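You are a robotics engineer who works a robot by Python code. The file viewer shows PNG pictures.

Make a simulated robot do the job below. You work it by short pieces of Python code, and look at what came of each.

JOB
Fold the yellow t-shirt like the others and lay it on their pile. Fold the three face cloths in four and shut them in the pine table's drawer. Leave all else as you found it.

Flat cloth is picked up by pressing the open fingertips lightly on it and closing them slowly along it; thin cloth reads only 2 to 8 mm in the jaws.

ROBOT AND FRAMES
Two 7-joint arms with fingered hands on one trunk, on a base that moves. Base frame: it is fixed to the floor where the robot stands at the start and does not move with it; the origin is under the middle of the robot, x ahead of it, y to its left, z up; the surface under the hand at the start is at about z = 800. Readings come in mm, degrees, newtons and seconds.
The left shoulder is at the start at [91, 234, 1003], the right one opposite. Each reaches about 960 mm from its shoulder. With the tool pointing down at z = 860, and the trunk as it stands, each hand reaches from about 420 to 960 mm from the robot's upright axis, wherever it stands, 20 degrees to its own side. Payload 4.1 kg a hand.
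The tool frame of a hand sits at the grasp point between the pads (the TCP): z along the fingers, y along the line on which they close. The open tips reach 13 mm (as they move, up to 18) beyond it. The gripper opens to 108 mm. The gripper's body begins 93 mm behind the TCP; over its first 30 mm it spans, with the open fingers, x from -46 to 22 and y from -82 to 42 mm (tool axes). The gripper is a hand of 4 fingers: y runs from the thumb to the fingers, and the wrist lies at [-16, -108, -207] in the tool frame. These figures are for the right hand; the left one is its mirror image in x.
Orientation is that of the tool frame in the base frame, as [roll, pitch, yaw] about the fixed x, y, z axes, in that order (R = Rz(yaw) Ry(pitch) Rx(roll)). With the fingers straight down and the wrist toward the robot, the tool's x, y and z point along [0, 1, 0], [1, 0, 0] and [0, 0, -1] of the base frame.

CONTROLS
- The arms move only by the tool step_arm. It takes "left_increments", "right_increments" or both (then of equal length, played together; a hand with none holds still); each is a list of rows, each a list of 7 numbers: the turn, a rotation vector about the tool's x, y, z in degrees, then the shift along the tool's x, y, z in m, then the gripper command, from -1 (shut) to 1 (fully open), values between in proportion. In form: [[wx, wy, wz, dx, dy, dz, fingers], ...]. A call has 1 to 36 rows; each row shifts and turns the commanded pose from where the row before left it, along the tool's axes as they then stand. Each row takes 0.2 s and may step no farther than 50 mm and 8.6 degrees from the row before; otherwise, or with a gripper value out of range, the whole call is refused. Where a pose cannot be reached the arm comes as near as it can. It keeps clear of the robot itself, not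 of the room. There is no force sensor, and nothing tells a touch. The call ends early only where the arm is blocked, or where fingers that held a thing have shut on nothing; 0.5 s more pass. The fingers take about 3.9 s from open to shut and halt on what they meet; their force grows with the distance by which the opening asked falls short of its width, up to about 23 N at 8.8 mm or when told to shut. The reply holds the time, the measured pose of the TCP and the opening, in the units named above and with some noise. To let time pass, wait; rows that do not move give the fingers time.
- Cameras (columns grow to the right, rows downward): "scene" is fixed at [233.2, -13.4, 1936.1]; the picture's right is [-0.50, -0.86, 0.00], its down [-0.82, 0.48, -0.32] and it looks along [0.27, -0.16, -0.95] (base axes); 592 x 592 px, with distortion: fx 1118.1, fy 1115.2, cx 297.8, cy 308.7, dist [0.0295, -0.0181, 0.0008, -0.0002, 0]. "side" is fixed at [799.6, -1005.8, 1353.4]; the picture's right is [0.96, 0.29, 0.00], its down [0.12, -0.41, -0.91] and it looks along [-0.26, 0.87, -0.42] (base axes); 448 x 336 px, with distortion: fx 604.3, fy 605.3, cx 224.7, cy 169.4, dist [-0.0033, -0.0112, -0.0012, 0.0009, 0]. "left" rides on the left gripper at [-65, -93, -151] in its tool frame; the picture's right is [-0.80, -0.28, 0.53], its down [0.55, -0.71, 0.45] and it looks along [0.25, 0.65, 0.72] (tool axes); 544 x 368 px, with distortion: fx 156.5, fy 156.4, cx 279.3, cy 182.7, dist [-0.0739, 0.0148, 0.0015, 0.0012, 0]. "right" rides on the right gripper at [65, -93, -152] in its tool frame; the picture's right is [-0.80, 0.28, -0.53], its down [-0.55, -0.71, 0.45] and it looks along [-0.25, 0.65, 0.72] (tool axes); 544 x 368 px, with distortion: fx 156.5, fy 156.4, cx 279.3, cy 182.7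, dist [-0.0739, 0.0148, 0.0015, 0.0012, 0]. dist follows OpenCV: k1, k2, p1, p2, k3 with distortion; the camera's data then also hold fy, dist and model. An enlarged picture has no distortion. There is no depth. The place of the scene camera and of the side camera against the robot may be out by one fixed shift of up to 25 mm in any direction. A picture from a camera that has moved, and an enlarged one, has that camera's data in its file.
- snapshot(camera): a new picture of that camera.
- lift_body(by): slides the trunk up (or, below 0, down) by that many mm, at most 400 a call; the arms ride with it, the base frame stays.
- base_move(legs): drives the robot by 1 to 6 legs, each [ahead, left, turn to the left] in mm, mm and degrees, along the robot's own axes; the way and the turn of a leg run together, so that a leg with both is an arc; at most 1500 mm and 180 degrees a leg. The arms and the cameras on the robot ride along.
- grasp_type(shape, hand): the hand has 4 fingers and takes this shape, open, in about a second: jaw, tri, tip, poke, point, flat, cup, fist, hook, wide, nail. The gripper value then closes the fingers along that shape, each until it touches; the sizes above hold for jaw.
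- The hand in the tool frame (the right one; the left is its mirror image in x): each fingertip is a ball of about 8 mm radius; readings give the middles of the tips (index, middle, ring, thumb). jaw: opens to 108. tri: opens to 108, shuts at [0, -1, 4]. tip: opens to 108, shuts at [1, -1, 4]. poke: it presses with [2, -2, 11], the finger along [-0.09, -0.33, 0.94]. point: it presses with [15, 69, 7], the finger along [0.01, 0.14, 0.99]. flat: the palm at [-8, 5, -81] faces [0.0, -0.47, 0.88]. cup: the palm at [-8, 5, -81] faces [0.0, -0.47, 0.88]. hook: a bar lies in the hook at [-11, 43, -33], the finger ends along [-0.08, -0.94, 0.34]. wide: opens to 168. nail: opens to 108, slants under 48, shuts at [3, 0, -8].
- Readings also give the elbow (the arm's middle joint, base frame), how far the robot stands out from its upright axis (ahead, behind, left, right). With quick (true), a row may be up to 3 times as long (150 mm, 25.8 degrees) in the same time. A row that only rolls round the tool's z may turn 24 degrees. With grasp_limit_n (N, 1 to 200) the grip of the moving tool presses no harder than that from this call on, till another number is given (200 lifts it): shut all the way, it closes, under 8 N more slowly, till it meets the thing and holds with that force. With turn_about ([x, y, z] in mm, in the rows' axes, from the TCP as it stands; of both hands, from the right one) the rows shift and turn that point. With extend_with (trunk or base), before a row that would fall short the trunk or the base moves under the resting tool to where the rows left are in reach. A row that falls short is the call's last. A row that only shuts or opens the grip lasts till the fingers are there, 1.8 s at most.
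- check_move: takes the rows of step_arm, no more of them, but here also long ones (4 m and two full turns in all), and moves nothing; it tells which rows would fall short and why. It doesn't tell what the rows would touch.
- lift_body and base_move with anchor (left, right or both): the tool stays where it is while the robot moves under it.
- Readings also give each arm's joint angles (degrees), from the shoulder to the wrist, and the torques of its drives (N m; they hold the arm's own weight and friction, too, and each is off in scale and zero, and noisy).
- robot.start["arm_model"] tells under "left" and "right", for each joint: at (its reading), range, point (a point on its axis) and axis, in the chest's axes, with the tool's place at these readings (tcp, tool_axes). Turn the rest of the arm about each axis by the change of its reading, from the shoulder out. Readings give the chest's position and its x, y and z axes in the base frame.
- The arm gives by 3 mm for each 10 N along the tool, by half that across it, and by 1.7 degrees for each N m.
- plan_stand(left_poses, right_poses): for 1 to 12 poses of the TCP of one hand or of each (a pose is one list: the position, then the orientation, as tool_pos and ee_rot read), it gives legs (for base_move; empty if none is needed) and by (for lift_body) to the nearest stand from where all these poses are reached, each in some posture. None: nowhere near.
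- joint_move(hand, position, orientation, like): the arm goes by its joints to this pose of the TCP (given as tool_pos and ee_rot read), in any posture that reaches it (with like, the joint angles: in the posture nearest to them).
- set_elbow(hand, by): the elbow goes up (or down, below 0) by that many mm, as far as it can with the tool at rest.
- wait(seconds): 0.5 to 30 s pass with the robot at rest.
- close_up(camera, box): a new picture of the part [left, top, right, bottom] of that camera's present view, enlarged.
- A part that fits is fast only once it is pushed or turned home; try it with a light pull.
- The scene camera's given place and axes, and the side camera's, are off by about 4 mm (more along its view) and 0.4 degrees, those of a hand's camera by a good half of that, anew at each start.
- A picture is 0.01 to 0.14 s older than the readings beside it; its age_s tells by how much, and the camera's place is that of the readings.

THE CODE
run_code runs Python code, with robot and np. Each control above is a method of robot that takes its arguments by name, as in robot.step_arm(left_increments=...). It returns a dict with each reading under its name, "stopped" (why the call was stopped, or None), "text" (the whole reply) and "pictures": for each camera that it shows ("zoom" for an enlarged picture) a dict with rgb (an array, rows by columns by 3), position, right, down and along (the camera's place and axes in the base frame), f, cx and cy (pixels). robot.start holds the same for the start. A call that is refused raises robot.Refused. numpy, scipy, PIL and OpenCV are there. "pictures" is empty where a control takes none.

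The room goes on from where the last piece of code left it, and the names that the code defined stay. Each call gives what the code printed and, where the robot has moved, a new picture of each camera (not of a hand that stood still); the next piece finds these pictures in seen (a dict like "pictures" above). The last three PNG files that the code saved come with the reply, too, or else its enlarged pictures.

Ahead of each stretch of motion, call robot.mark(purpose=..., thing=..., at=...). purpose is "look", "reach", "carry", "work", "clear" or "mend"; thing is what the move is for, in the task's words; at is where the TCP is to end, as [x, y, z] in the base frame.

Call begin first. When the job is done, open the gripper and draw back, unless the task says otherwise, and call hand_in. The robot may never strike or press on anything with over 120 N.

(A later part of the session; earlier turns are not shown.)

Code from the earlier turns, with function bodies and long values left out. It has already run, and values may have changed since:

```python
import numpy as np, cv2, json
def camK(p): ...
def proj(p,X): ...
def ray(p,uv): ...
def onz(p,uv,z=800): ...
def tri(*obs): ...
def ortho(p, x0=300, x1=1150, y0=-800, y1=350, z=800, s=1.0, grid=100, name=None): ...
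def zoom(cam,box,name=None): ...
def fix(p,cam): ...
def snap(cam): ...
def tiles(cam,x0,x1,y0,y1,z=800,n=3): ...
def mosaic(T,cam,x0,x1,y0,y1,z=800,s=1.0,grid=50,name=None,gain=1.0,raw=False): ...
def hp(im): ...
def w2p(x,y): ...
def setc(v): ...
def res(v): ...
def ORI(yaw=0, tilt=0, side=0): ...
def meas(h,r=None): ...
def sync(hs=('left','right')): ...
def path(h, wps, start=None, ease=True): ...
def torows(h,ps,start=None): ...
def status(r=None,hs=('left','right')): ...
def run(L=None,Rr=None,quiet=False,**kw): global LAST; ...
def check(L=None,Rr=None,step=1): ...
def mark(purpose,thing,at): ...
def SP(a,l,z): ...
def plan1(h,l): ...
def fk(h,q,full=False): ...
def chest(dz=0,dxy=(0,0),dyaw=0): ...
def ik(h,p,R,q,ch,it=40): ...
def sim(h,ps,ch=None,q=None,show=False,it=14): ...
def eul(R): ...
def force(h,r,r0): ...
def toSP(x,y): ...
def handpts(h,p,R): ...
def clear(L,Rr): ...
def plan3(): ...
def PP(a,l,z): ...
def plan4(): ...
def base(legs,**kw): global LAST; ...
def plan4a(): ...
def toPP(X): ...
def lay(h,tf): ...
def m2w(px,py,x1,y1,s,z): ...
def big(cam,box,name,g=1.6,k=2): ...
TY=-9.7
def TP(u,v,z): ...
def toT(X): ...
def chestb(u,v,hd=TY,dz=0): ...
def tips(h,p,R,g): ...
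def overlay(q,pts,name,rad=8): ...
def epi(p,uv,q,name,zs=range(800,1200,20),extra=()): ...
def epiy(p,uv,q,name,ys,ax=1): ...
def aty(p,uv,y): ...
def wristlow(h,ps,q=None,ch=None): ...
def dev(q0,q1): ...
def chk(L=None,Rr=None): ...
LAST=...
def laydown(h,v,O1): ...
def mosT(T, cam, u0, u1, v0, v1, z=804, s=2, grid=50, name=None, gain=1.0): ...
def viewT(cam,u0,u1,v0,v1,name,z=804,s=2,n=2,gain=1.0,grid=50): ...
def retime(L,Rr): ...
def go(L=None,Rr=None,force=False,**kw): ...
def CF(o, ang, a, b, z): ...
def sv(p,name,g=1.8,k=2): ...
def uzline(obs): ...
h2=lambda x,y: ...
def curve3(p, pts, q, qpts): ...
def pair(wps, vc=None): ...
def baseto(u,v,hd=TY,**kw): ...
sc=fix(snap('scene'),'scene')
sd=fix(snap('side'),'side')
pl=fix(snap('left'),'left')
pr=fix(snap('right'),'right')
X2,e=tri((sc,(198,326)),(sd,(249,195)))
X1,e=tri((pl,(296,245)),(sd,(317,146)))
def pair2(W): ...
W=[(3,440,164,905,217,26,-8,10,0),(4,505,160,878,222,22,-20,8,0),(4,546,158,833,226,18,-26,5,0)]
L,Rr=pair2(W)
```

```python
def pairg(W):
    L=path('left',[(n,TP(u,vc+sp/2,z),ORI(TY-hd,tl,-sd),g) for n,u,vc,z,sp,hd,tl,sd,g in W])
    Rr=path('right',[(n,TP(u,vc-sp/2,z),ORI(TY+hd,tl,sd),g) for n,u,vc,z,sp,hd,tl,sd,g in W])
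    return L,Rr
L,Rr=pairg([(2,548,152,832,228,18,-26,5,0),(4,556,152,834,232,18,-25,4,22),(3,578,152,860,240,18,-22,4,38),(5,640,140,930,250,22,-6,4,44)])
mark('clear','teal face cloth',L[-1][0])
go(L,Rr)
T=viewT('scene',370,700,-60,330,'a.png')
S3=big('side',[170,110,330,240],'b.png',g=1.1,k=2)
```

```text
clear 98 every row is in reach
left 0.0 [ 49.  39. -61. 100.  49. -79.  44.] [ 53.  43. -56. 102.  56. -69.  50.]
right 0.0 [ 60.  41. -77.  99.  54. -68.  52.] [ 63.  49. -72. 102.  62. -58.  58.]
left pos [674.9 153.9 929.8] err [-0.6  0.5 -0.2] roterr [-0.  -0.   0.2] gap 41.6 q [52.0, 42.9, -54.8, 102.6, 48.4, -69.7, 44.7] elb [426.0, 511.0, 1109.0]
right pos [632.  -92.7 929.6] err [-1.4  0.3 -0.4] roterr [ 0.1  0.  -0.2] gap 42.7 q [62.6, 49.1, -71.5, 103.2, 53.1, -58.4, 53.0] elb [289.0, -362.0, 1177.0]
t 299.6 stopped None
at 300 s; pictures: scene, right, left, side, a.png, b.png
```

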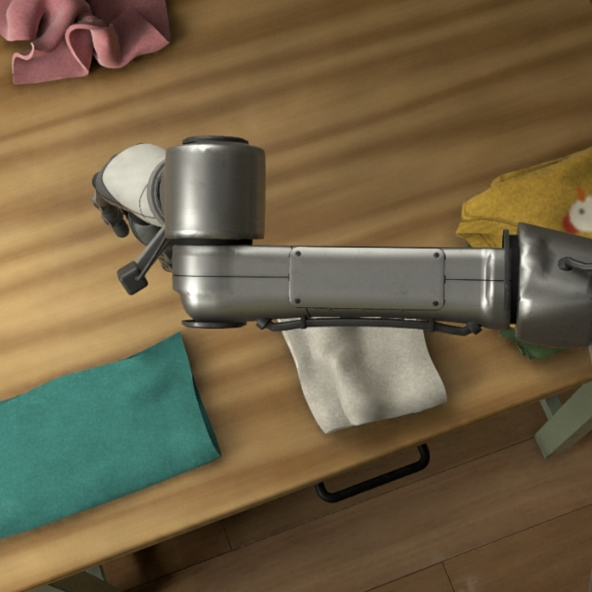

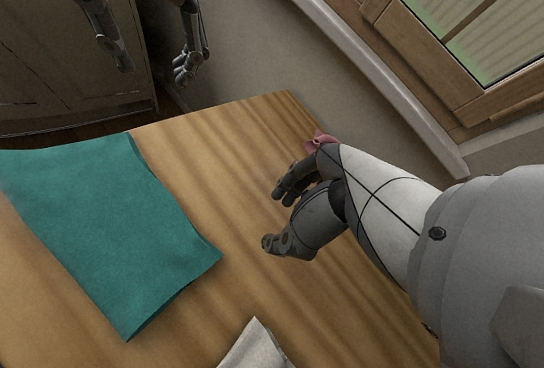

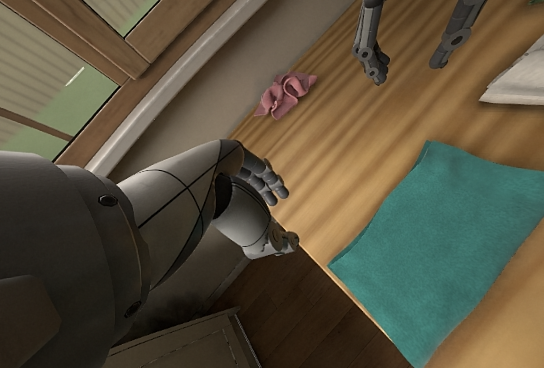

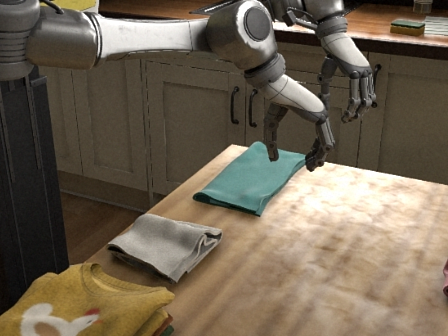

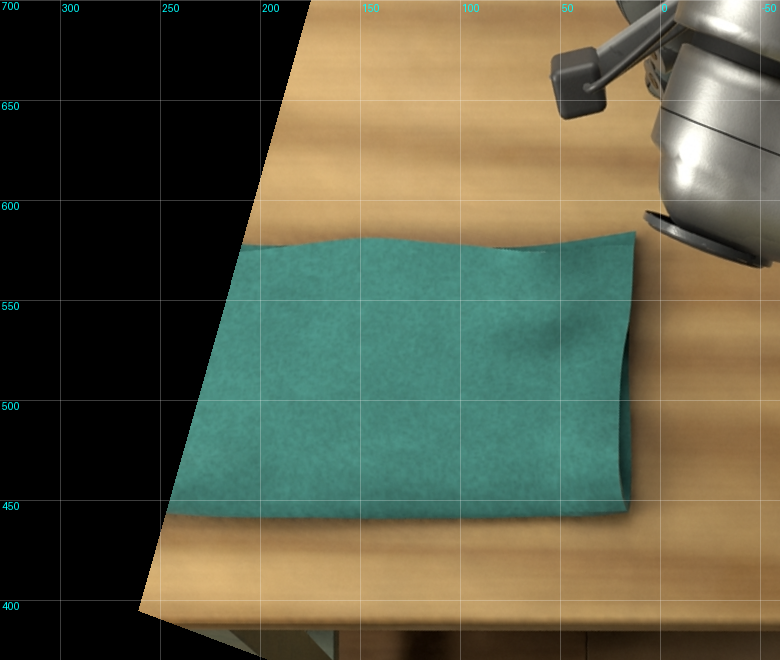

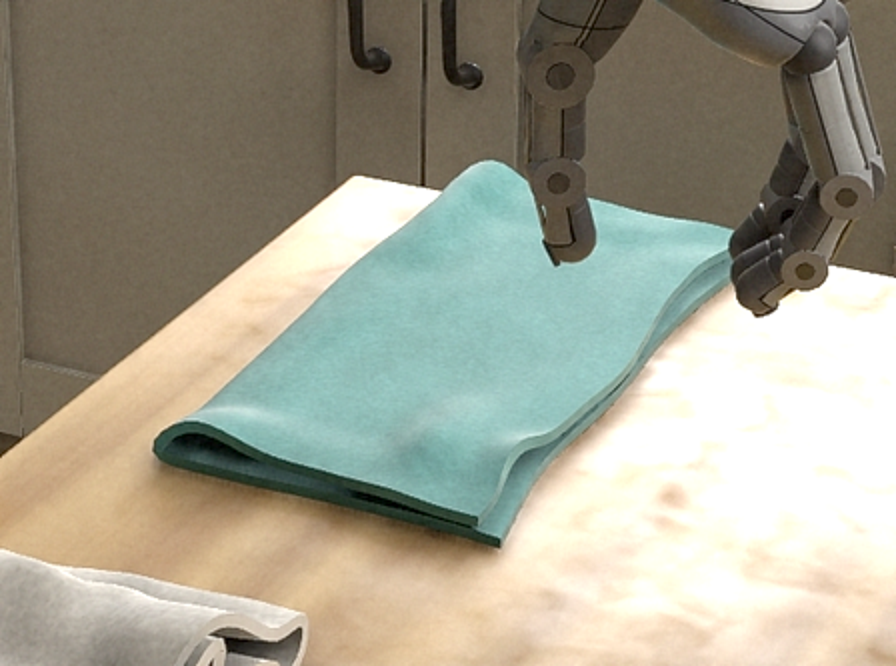

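```python
P1=big('scene',[0,0,185,95],'a.png',g=1.4,k=2)
P2=big('left',[248,66,324,124],'b.png',g=1.5,k=2)
P3=big('side',[400,240,448,310],'c.png',g=1.0,k=2)
```

```text
at 300 s; pictures: a.png, b.png, c.png
```

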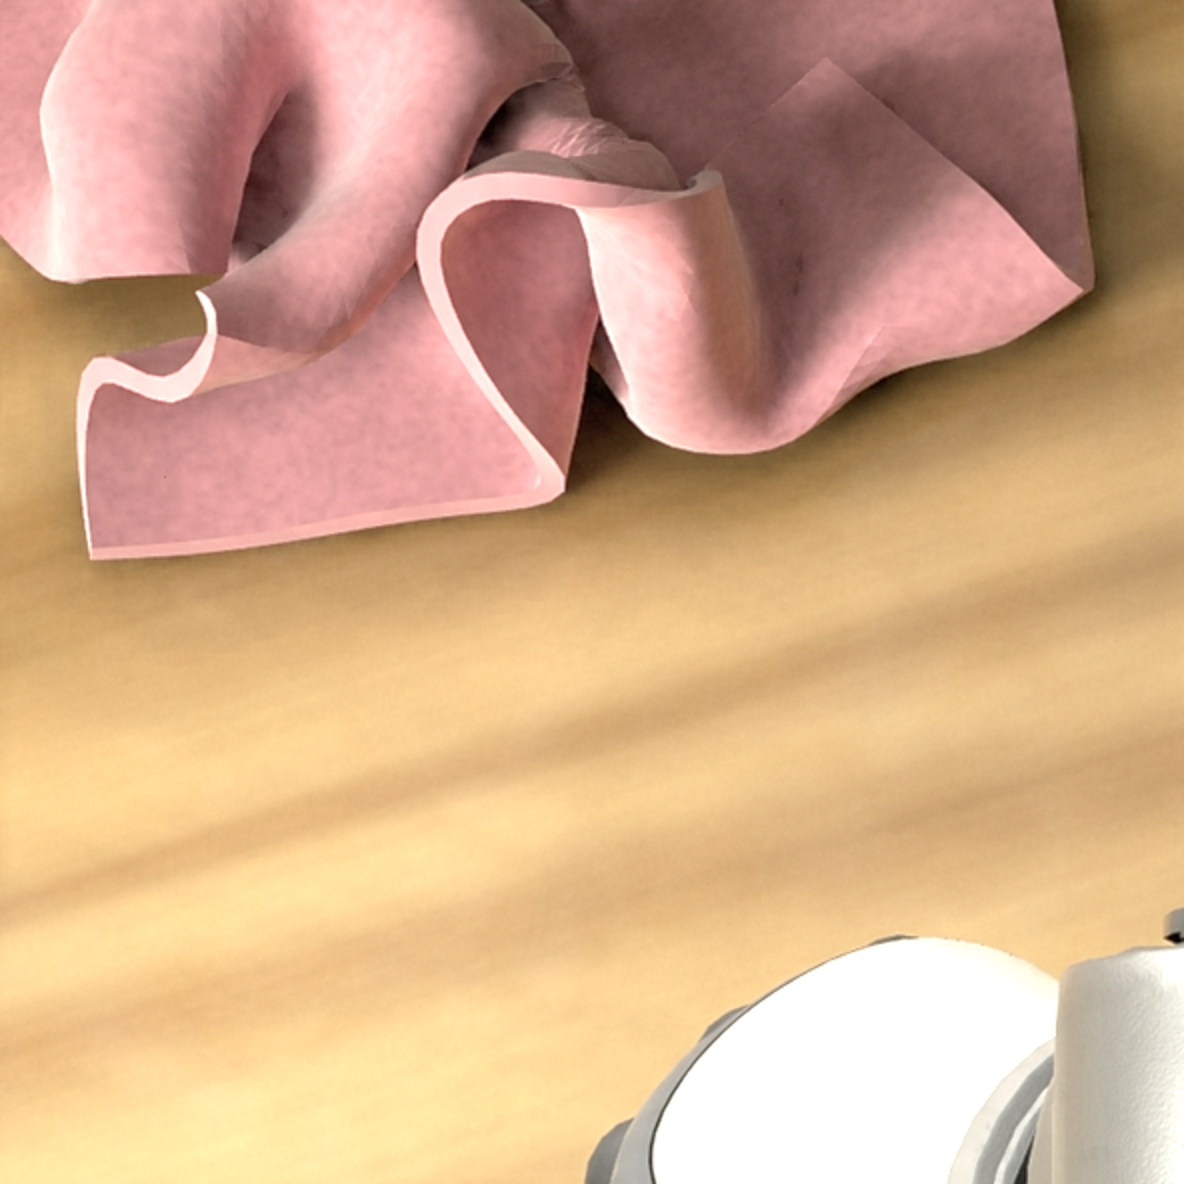

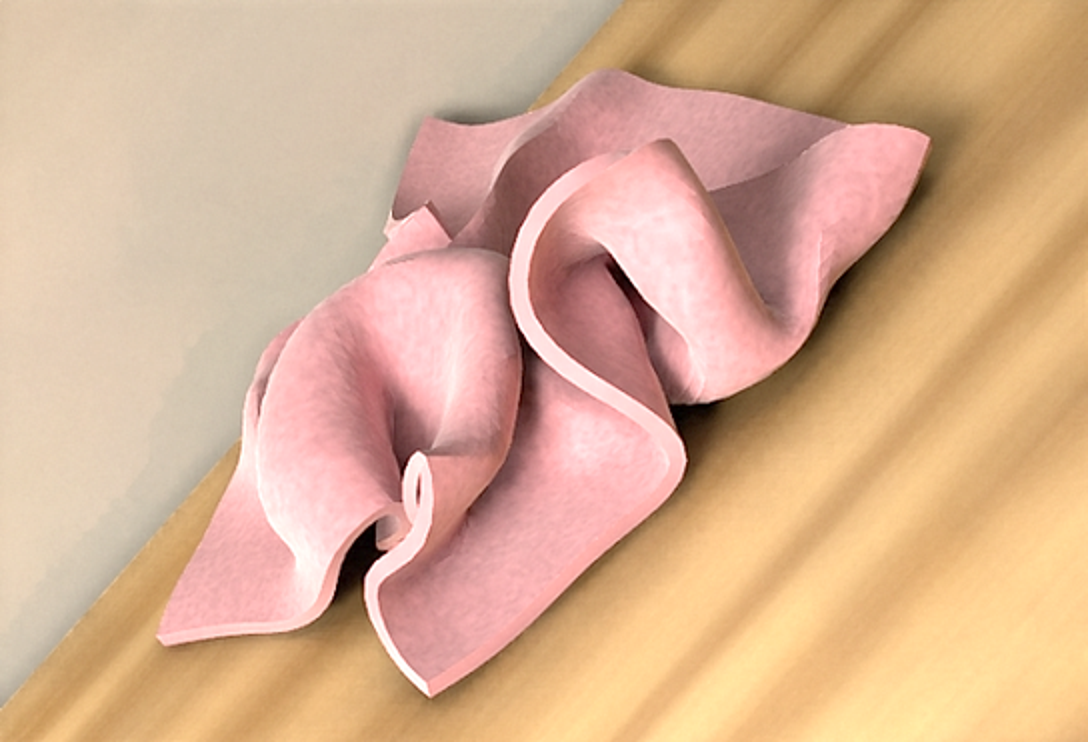

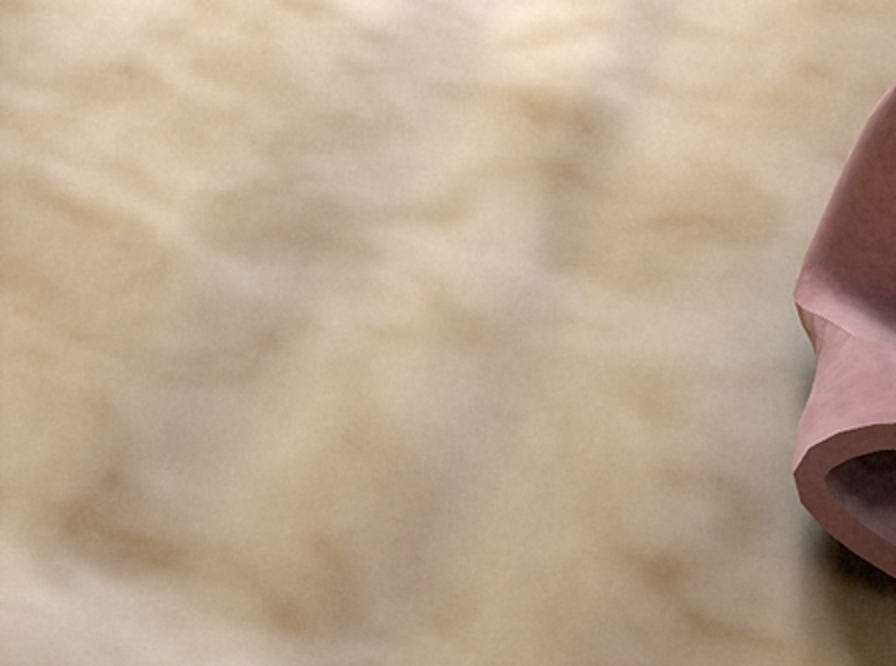

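```python
for nm,a,b in [('left corner',(92,548),(428,682)),('left edge bend',(97,380),(380,585)),('left edge top',(201,291),(418,453)),('near bend',(553,488),(678,460)),('loop right',(716,171),(665,140)),('right fold',(1085,291),(929,137))]:
    X,e=tri((P1,a),(P2,b));print(nm,toT(X),e)
print('near edge');_=curve3(P1,[(200,542),(330,522),(450,500),(470,360),(430,240),(520,185)],P2,[(428,682),(500,635),(580,560),(660,490),(675,450),(620,405),(550,350),(520,290),(535,220),(590,165),(665,140)])
print('flap right edge');_=curve3(P1,[(827,59),(900,122),(980,185),(1040,250)],P2,[(710,192),(790,165),(830,135),(870,124),(929,137)])
print('flap near edge');_=curve3(P1,[(827,59),(770,108),(705,168)],P2,[(700,195),(750,180),(790,165),(830,135)])
```

```text
left corner [926.1  92.3 808.5] [0.2, 0.2]
left edge bend [948.5  81.  822.2] [0.3, 0.3]
left edge top [945.1  57.5 841.6] [1.5, 1.5]
near bend [909.6  13.2 807.8] [0.4, 0.4]
loop right [930.9 -30.6 853.6] [1.1, 1.1]
right fold [910.7 -86.5 813.5] [0.4, 0.4]
near edge
(200, 542) [922.7  74.3 805. ] 0.2
(330, 522) [876.7  49.7 871.4] 0.0
(450, 500) [916.2  30.7 803.3] 0.0
(470, 360) [922.7  19.1 832.9] 0.0
(430, 240) [934.7  18.7 852.7] 0.0
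(520, 185) [931.2   1.2 865.1] 0.0
flap right edge
(827, 59) [967.8 -60.2 814.4] 6.2
(900, 122) [954.1 -66.7 814.3] 0.0
(980, 185) [933.1 -75.5 820.1] 0.0
(1040, 250) [917.4 -81.4 819.1] 0.0
flap near edge
(827, 59) [969.5 -59.6 813.8] 3.8
(770, 108) [954.4 -47.1 825.2] 6.6
(705, 168) [936.7 -32.7 838.2] 9.2
at 300 s; pictures: none, as the robot has not moved
```

```python
mark('reach','pink face cloth',TP(935,95,875))
baseto(122,28)
def byt(h,X,R,g):
    # TCP that puts the thumb tip at X
    m=1 if h=='right' else -1
    return np.array(X)-R.apply([-1.8*m,-(8+g/2),3.2])
RL=ORI(TY+42,14,0)
L=path('left',[(9,byt('left',TP(915,72,865),RL,60),RL,60)])
Rr=path('right',[(9,TP(885,-165,885),ORI(TY+45,5),40)])
go(L,Rr)
Q1=big('left',[225,130,385,290],'a.png',g=1.3,k=2)
Q2=big('right',[190,70,330,200],'b.png',g=1.6,k=2)
```

```text
base [-26.3 150.7 -10.2] -> [127.8, 6.9, -10.2] None
base T [124.8  28.3   0. ]
clear 72 every row is in reach
left 0.0 [ 52.   6. -64.  48.   8. -86.  47.] [ 62.  42. -55. 101.  46. -70. 100.]
right 0.0 [ 61.  49. -74.  84.  54. -57.   2.] [ 62.  50. -72. 102.  77. -33.  51.]
left pos [944.5 -64.9 877.8] err [-1.   0.5  0.5] roterr [ 0.1 -0.1 -0.1] gap 60.2 q [61.3, 7.2, -62.7, 49.9, 7.4, -86.0, 99.9] elb [579.0, 125.0, 1079.0]
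right pos [ 844.5 -311.8  886. ] err [-0. -0.  1.] roterr [-0.1  0.1 -0.2] gap 40.4 q [61.5, 50.2, -73.2, 84.9, 75.3, -33.5, 3.6] elb [434.0, -511.0, 1173.0]
t 305.1 stopped None
at 305 s; pictures: scene, right, left, side, a.png, b.png
```

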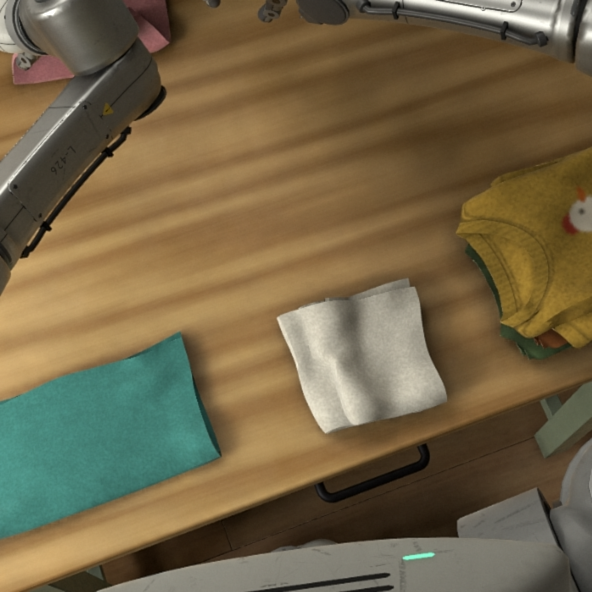

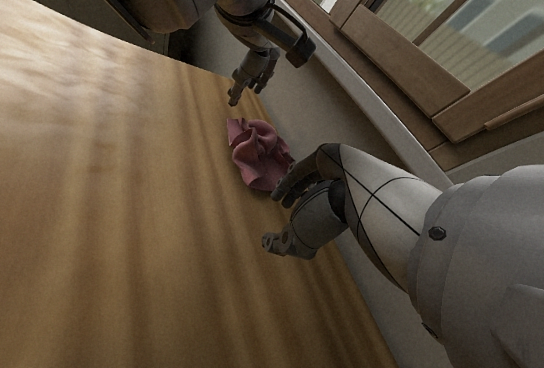

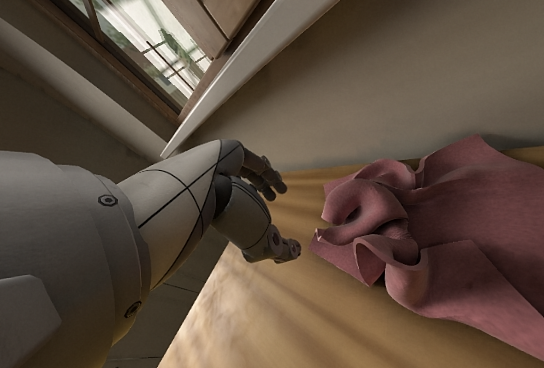

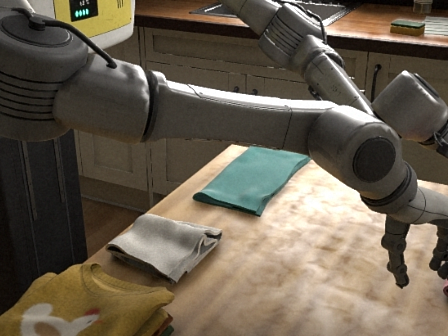

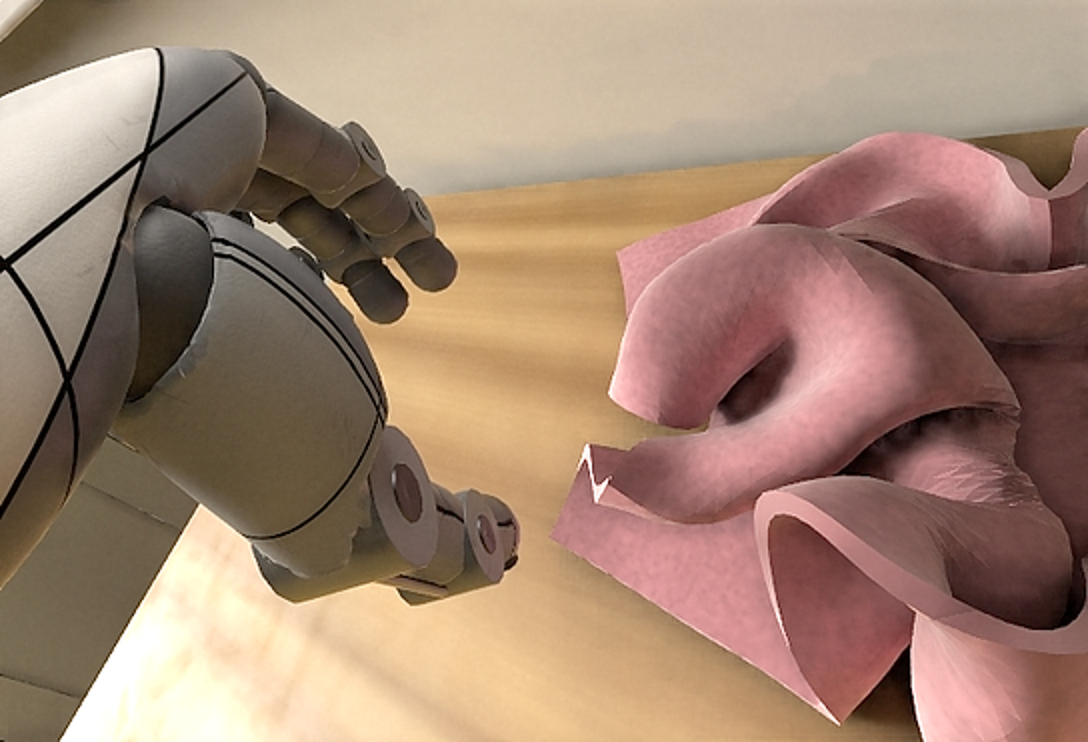

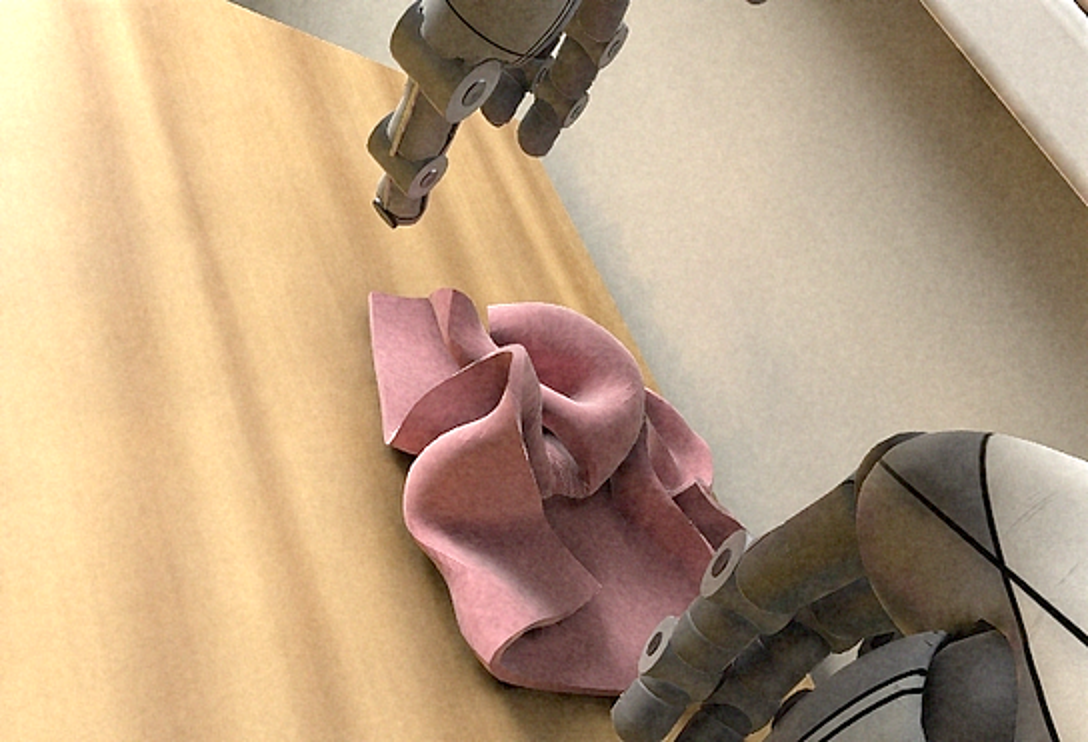

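```python
X,e=tri((Q1,(552,538)),(P1,(92,548)),(Q2,(371,293)));print('corner',toT(X),e)
X,e=tri((P1,(827,59)),(Q2,(601,586)));print('flap tip',toT(X),e)
L=path('left',[(3,byt('left',TP(924,74,830),RL,60),RL,60),(3,byt('left',TP(931,74,810),RL,60),RL,60),(1,None,None,60),(6,byt('left',TP(876,73,810),RL,60),RL,60)])
mark('work','pink face cloth',L[-1][0])
go(L,None)
Q1=big('left',[225,130,425,300],'a.png',g=1.3,k=2)
Q2=big('right',[170,70,330,200],'b.png',g=1.6,k=2)
```

```text
corner [927.2  92.2 807.2] [1.1, 0.4, 1.0]
flap tip [971.7 -58.7 814. ] [0.4, 0.4]
clear 72 every row is in reach
left 0.0 [ 55.  -3. -69.  23.   3. -86. 100.] [ 64.   7. -63.  53.  12. -69. 104.]
left pos [906.4 -57.6 824.3] err [-0.8  0.3  2. ] roterr [ 0.  -0.  -0.1] gap 60.1 q [56.3, 9.2, -68.6, 56.1, 7.2, -87.4, 106.5] elb [567.0, 149.0, 1050.0]
t 308.2 stopped None
at 308 s; pictures: scene, left, side, a.png, b.png
```

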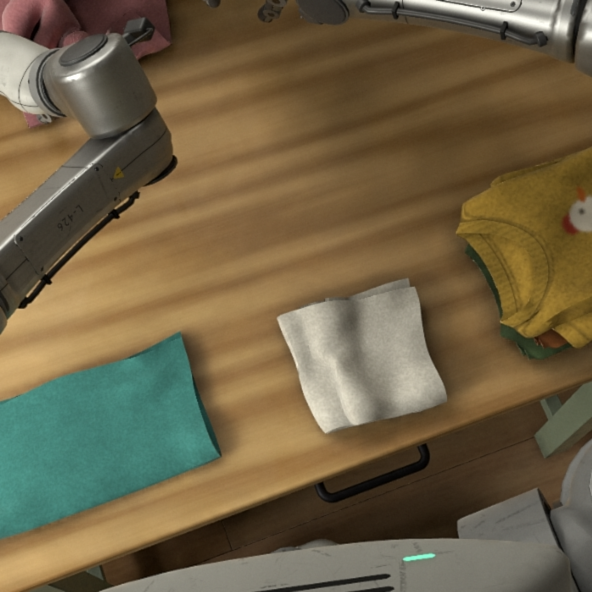

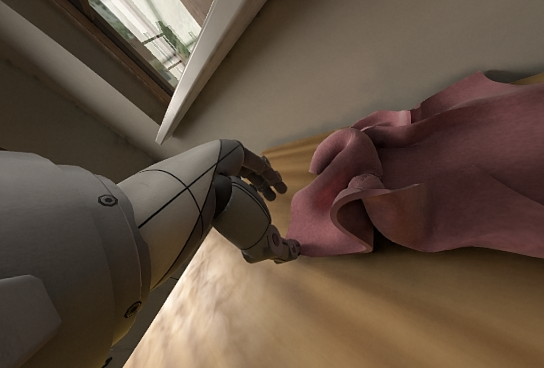

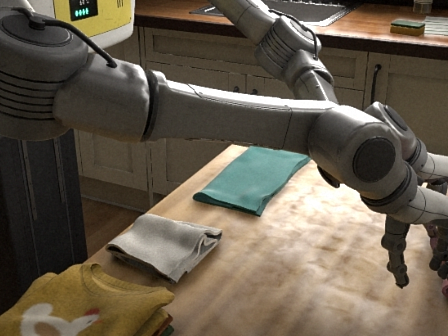

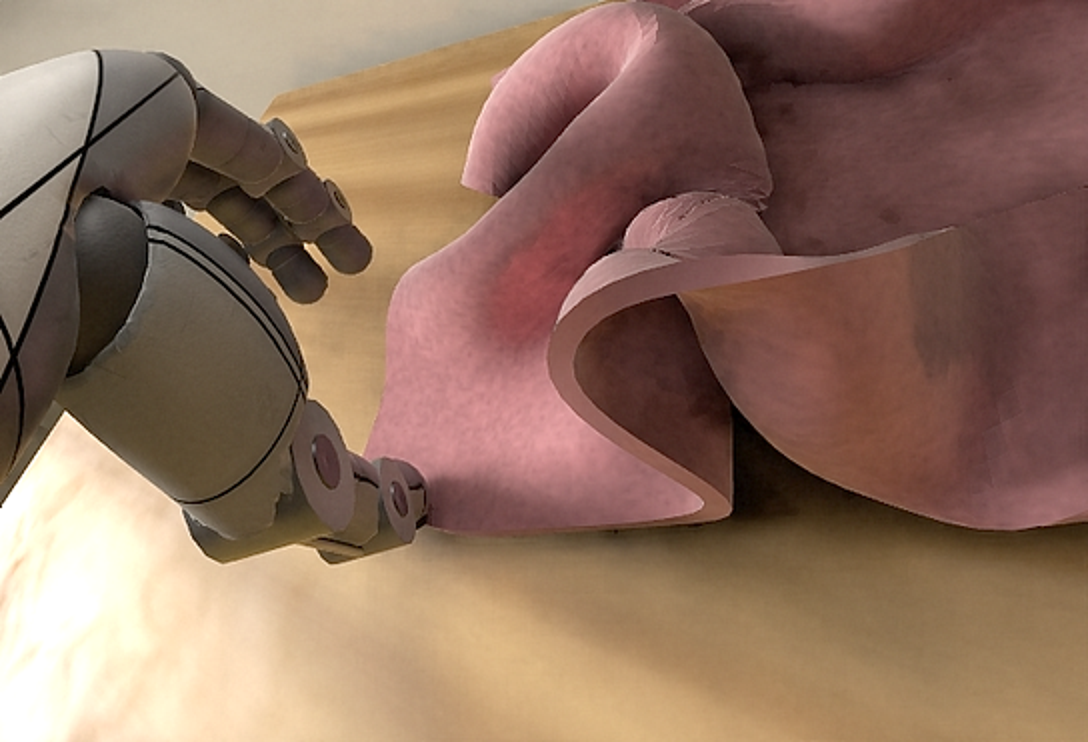

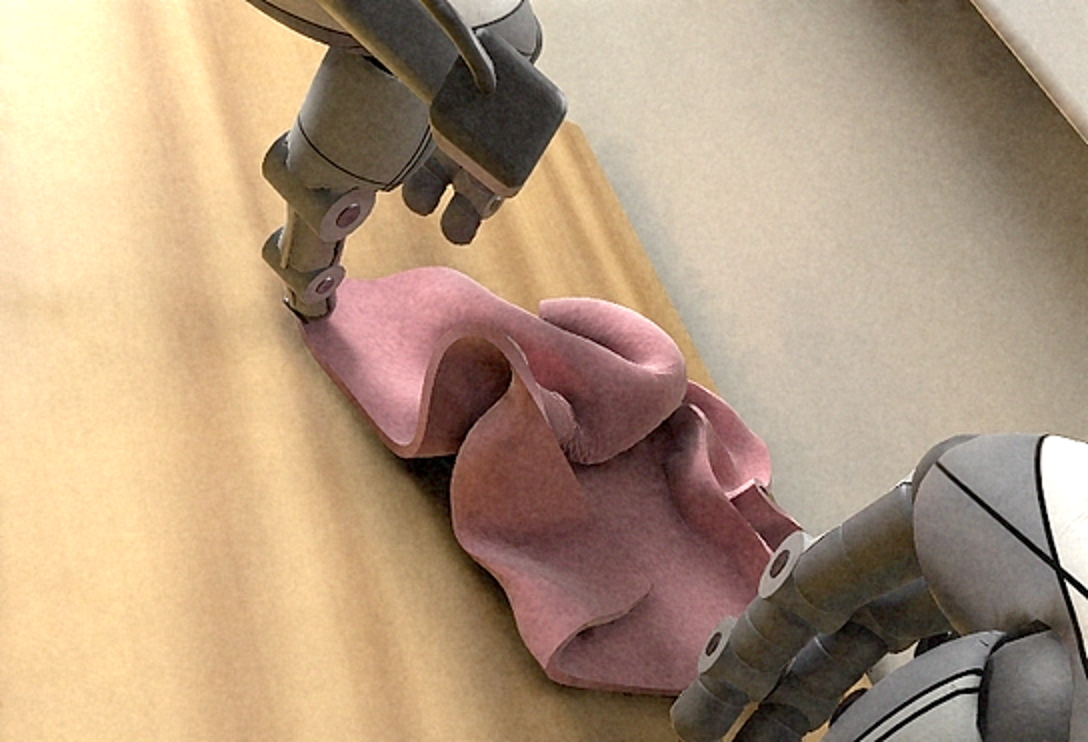

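```python
print('left edge');_=curve3(Q1,[(368,450),(382,400),(388,330),(400,280),(455,240),(497,200)],Q2,[(335,280),(380,277),(420,267),(450,268),(480,288),(510,305),(540,318)])
print('near edge');_=curve3(Q1,[(450,530),(560,525),(690,515),(620,440),(555,360),(580,295),(680,265),(830,258),(955,228)],Q2,[(305,335),(345,390),(390,445),(415,450),(425,400),(440,350),(475,333),(515,350),(545,410),(580,480),(600,530),(650,585)])
p,R=meas('left');print([toT(p+R.apply(t)) for t in LAST['left_fingertips']])
Q3=big('scene',[0,80,80,140],'a.png',g=1.4,k=2)
Q4=big('left',[400,130,544,260],'b.png',g=1.5,k=2)
```

```text
left edge
(368, 450) [883.3  84.  813.5] 1.4
(382, 400) [895.7  82.6 818.5] 0.0
(388, 330) [911.3  80.3 830. ] 0.0
(400, 280) [932.6  92.2 822.1] 0.0
(455, 240) [941.5  70.4 830.3] 0.0
(497, 200) [949.4  56.2 837.1] 0.0
near edge
(450, 530) [872.9  60.4 801.4] 0.2
(560, 525) [882.7  34.8 800. ] 0.0
(690, 515) [890.1   6.4 809.6] 0.0
(620, 440) [8.833e+02 5.000e-01 8.610e+02] 0.0
(555, 360) [899.9  20.2 848.6] 0.2
(580, 295) [910.   15.7 854.9] 0.2
(680, 265) [9.165e+02 2.000e-01 8.554e+02] 0.0
(830, 258) [919.4 -19.  853.5] 0.0
(955, 228) [951.3 -30.5 818.3] 0.0
[array([936.6, 113.4, 829.8]), array([924. , 129.3, 829.5]), array([911.8, 141.8, 833.1]), array([873.7,  74.8, 812. ])]
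at 308 s; pictures: a.png, b.png
```

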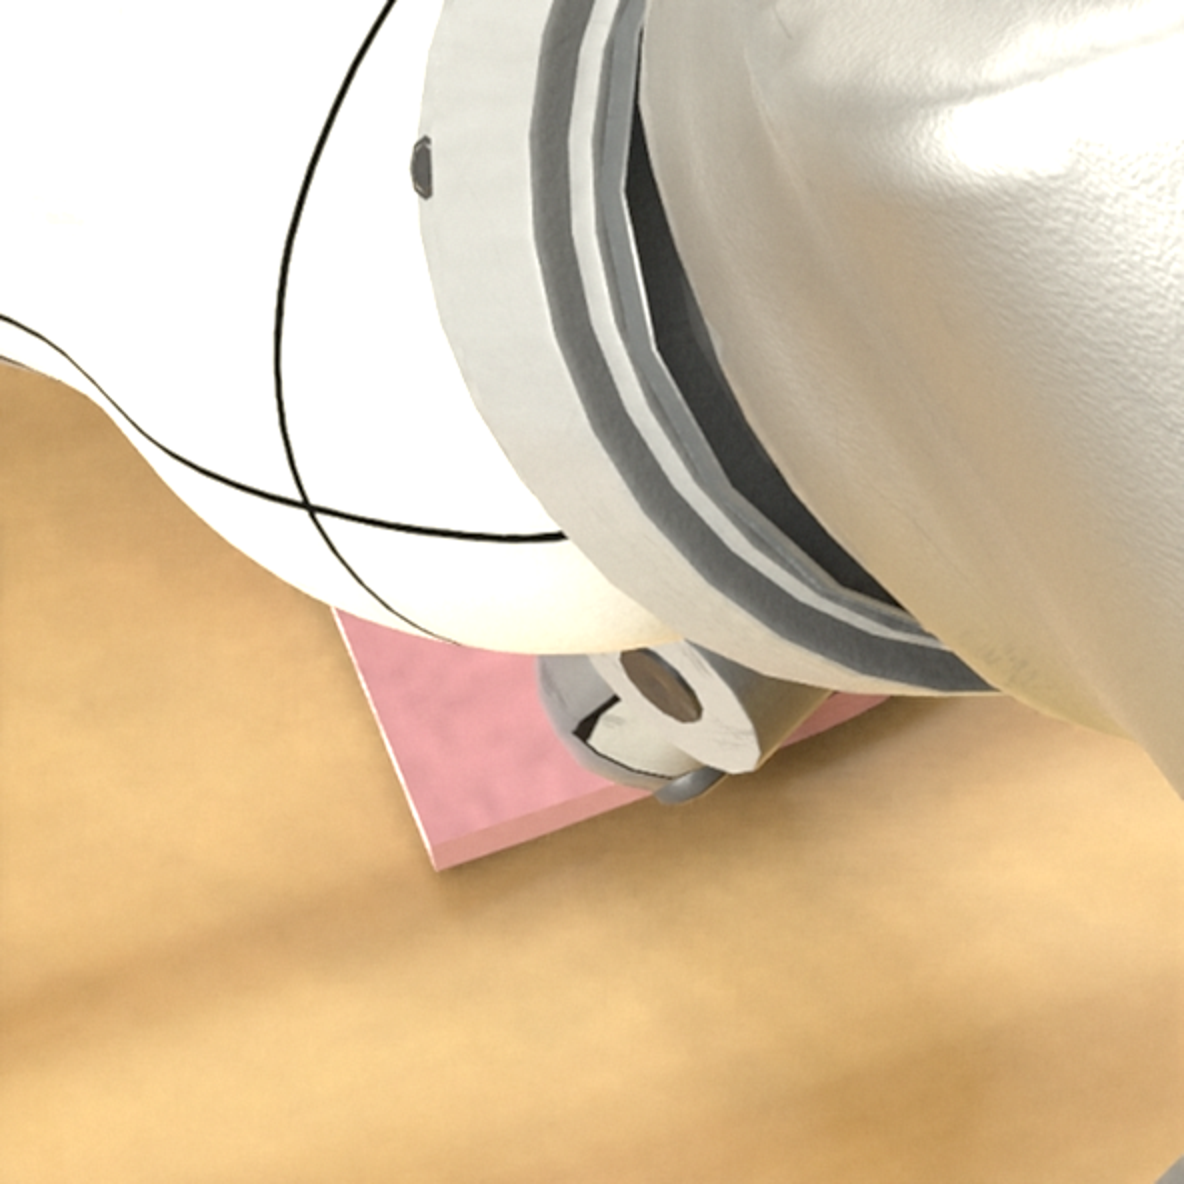

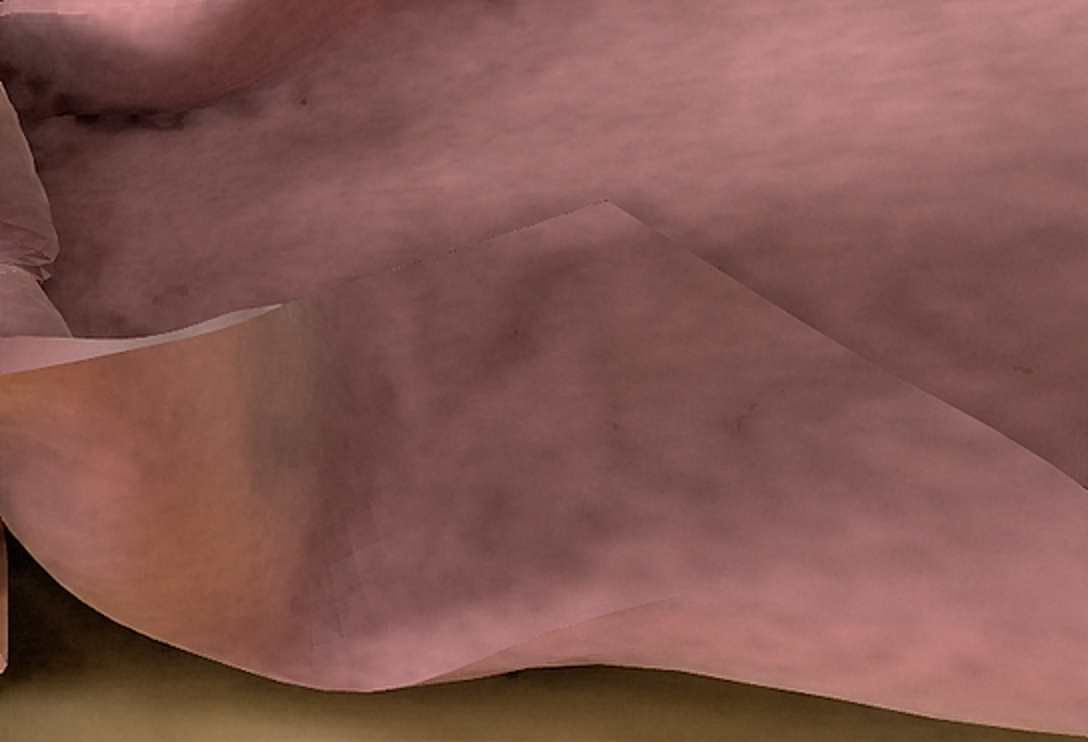

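```python
print([toT(onz(Q3,uv,z)[0]) for uv,z in (((435,845),805),((333,610),808),((880,695),805))])
R1=ORI(TY+10,18,0);R2=ORI(TY-7,14,0);R3=ORI(TY-7,1,0)
L=path('left',[(5,byt('left',TP(876,73,811.5),R1,52),R1,52),(3,byt('left',TP(876,73,811),R2,46),R2,46),(4,byt('left',TP(877,73,809.5),R3,46),R3,46)])
print(toT(L[-1][0]))
L+=path('left',[(12,L[-1][0]+[0,0,-0.5],None,0)],start=list(L[-1]),ease=False);L+=[L[-1]]*2
mark('reach','pink face cloth',L[-1][0])
go(L,None)
print(LAST['left_fingertips'])
Q1=big('left',[225,130,385,290],'a.png',g=1.5,k=2)
Q2=big('right',[170,70,330,200],'b.png',g=1.6,k=2)
Q3=big('scene',[0,0,185,140],'c.png',g=1.4,k=2)
```

```text
[array([868.5,  92.3, 805. ]), array([888.4,  93.8, 808. ]), array([868.7,  57.5, 805. ])]
[907.5  67.4 813.2]
clear 85 every row is in reach
left 0.0 [ 54.   9. -80.  56.   2. -85.  71.] [ 62.  26. -69.  73.  33. -50. 106.]
left pos [904.8 -85.7 815.5] err [-1.1  0.7  2.8] roterr [-0.3  0.1 -0.1] gap 9.0 q [61.6, 24.9, -79.4, 69.8, 32.1, -51.7, 71.1] elb [605.0, 235.0, 1103.0]
t 314.3 stopped None
[[-9.1, 12.4, 3.7], [9.9, 14.3, 5.1], [26.4, 8.0, 0.2], [-1.6, -7.3, 1.5]]
at 314 s; pictures: scene, left, side, a.png, b.png, c.png
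```

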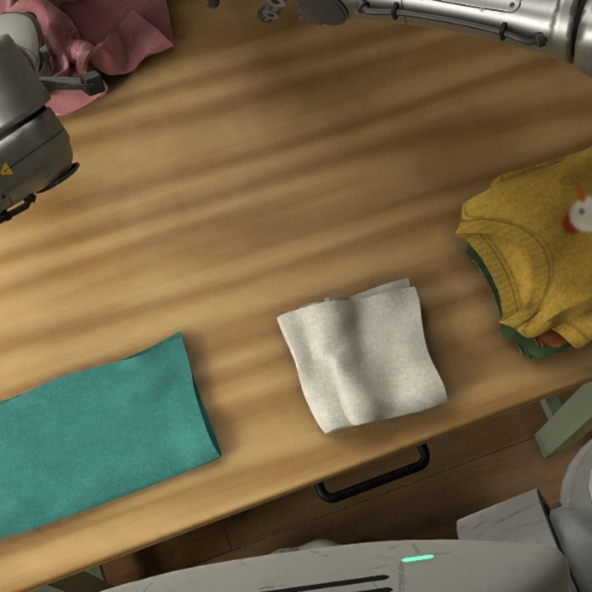

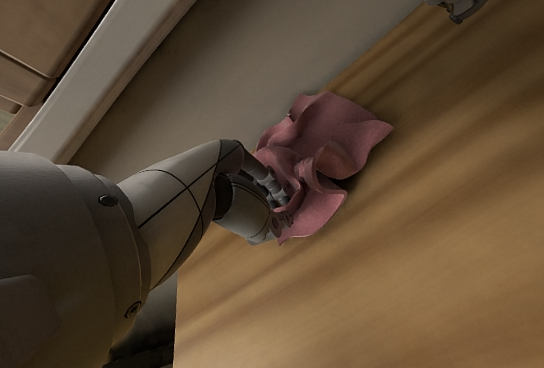

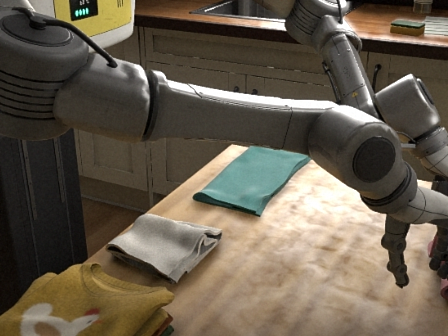

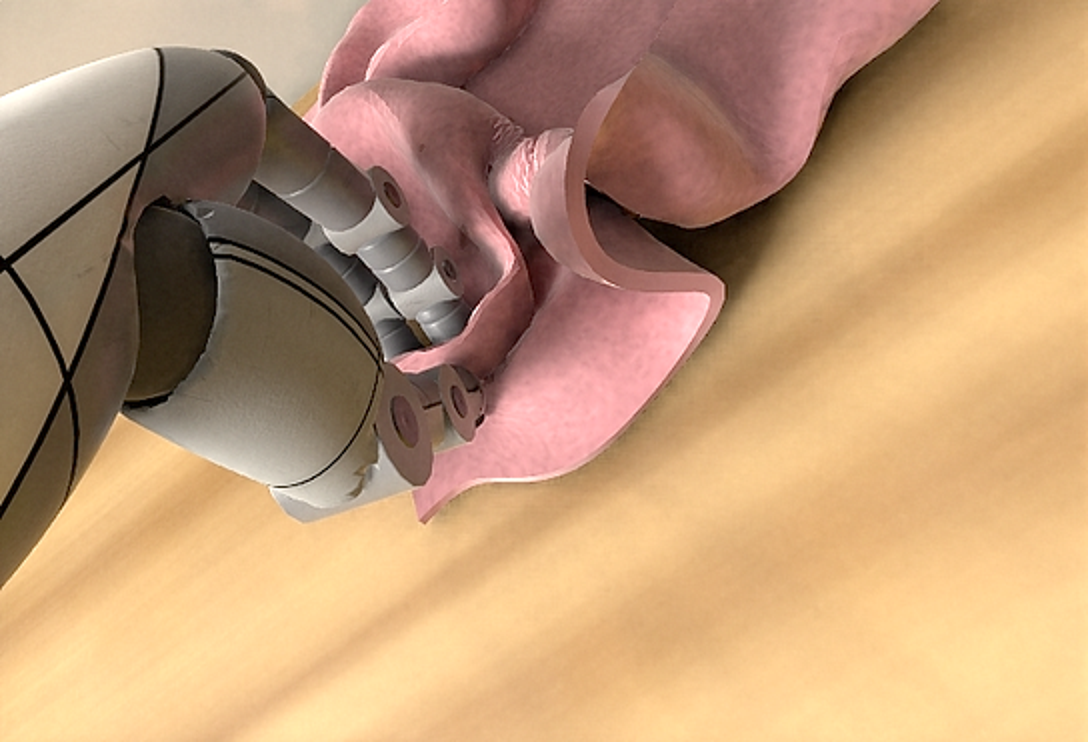

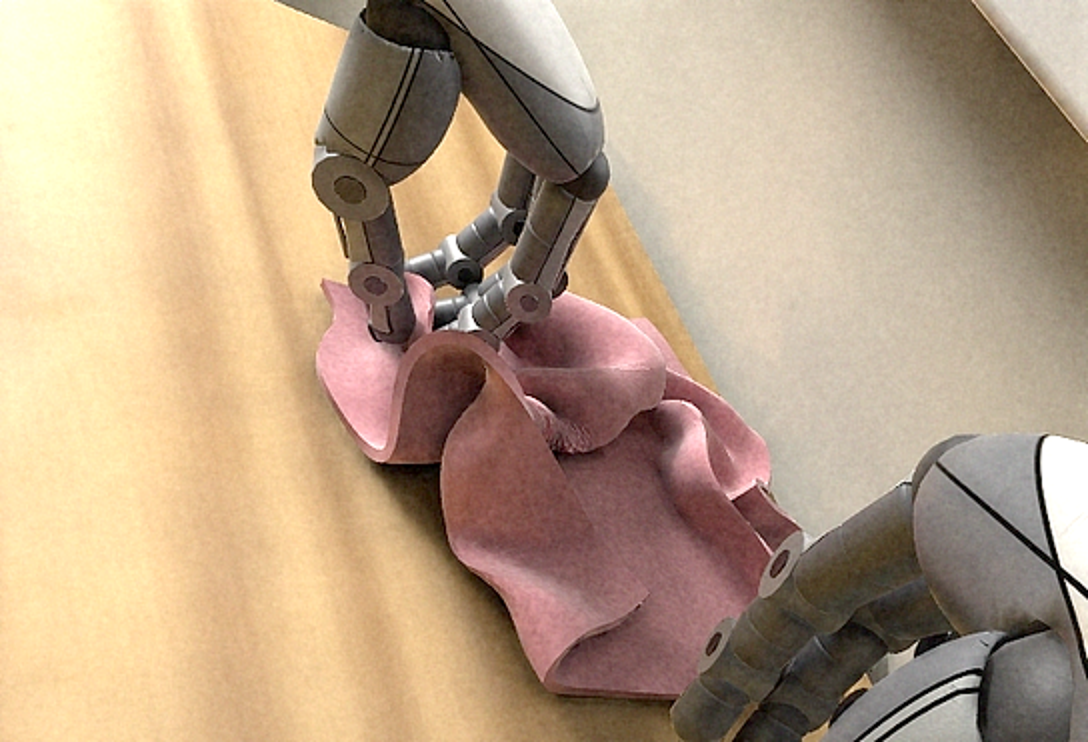

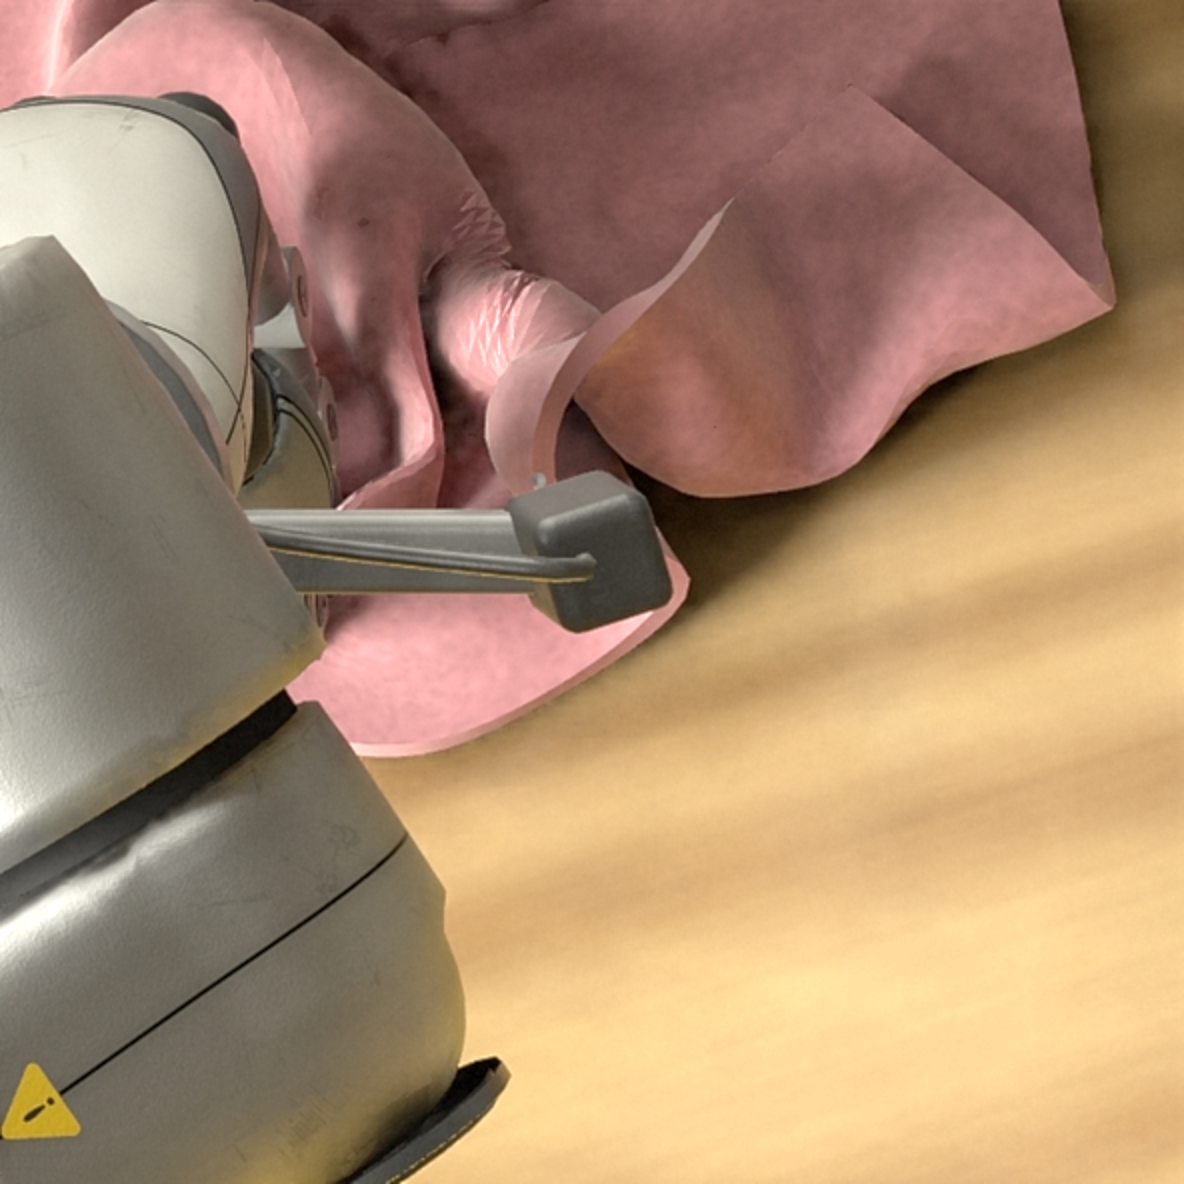

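```python
Q1=big('left',[295,85,400,185],'a.png',g=1.6,k=2)
Q2=big('right',[228,115,300,185],'b.png',g=1.7,k=2)
X,e=tri((Q3,(850,85)),(Q2,(0,0)))
print(proj(Q1,TP(965,-62,814)),proj(Q2,TP(965,-62,814)),toT(onz(Q3,(850,85),814)[0]))
```

```text
[[469.64062034 299.85292498]] [[578.87747452 616.84316829]] [964.6 -60.7 814. ]
at 314 s; pictures: a.png, b.png
```

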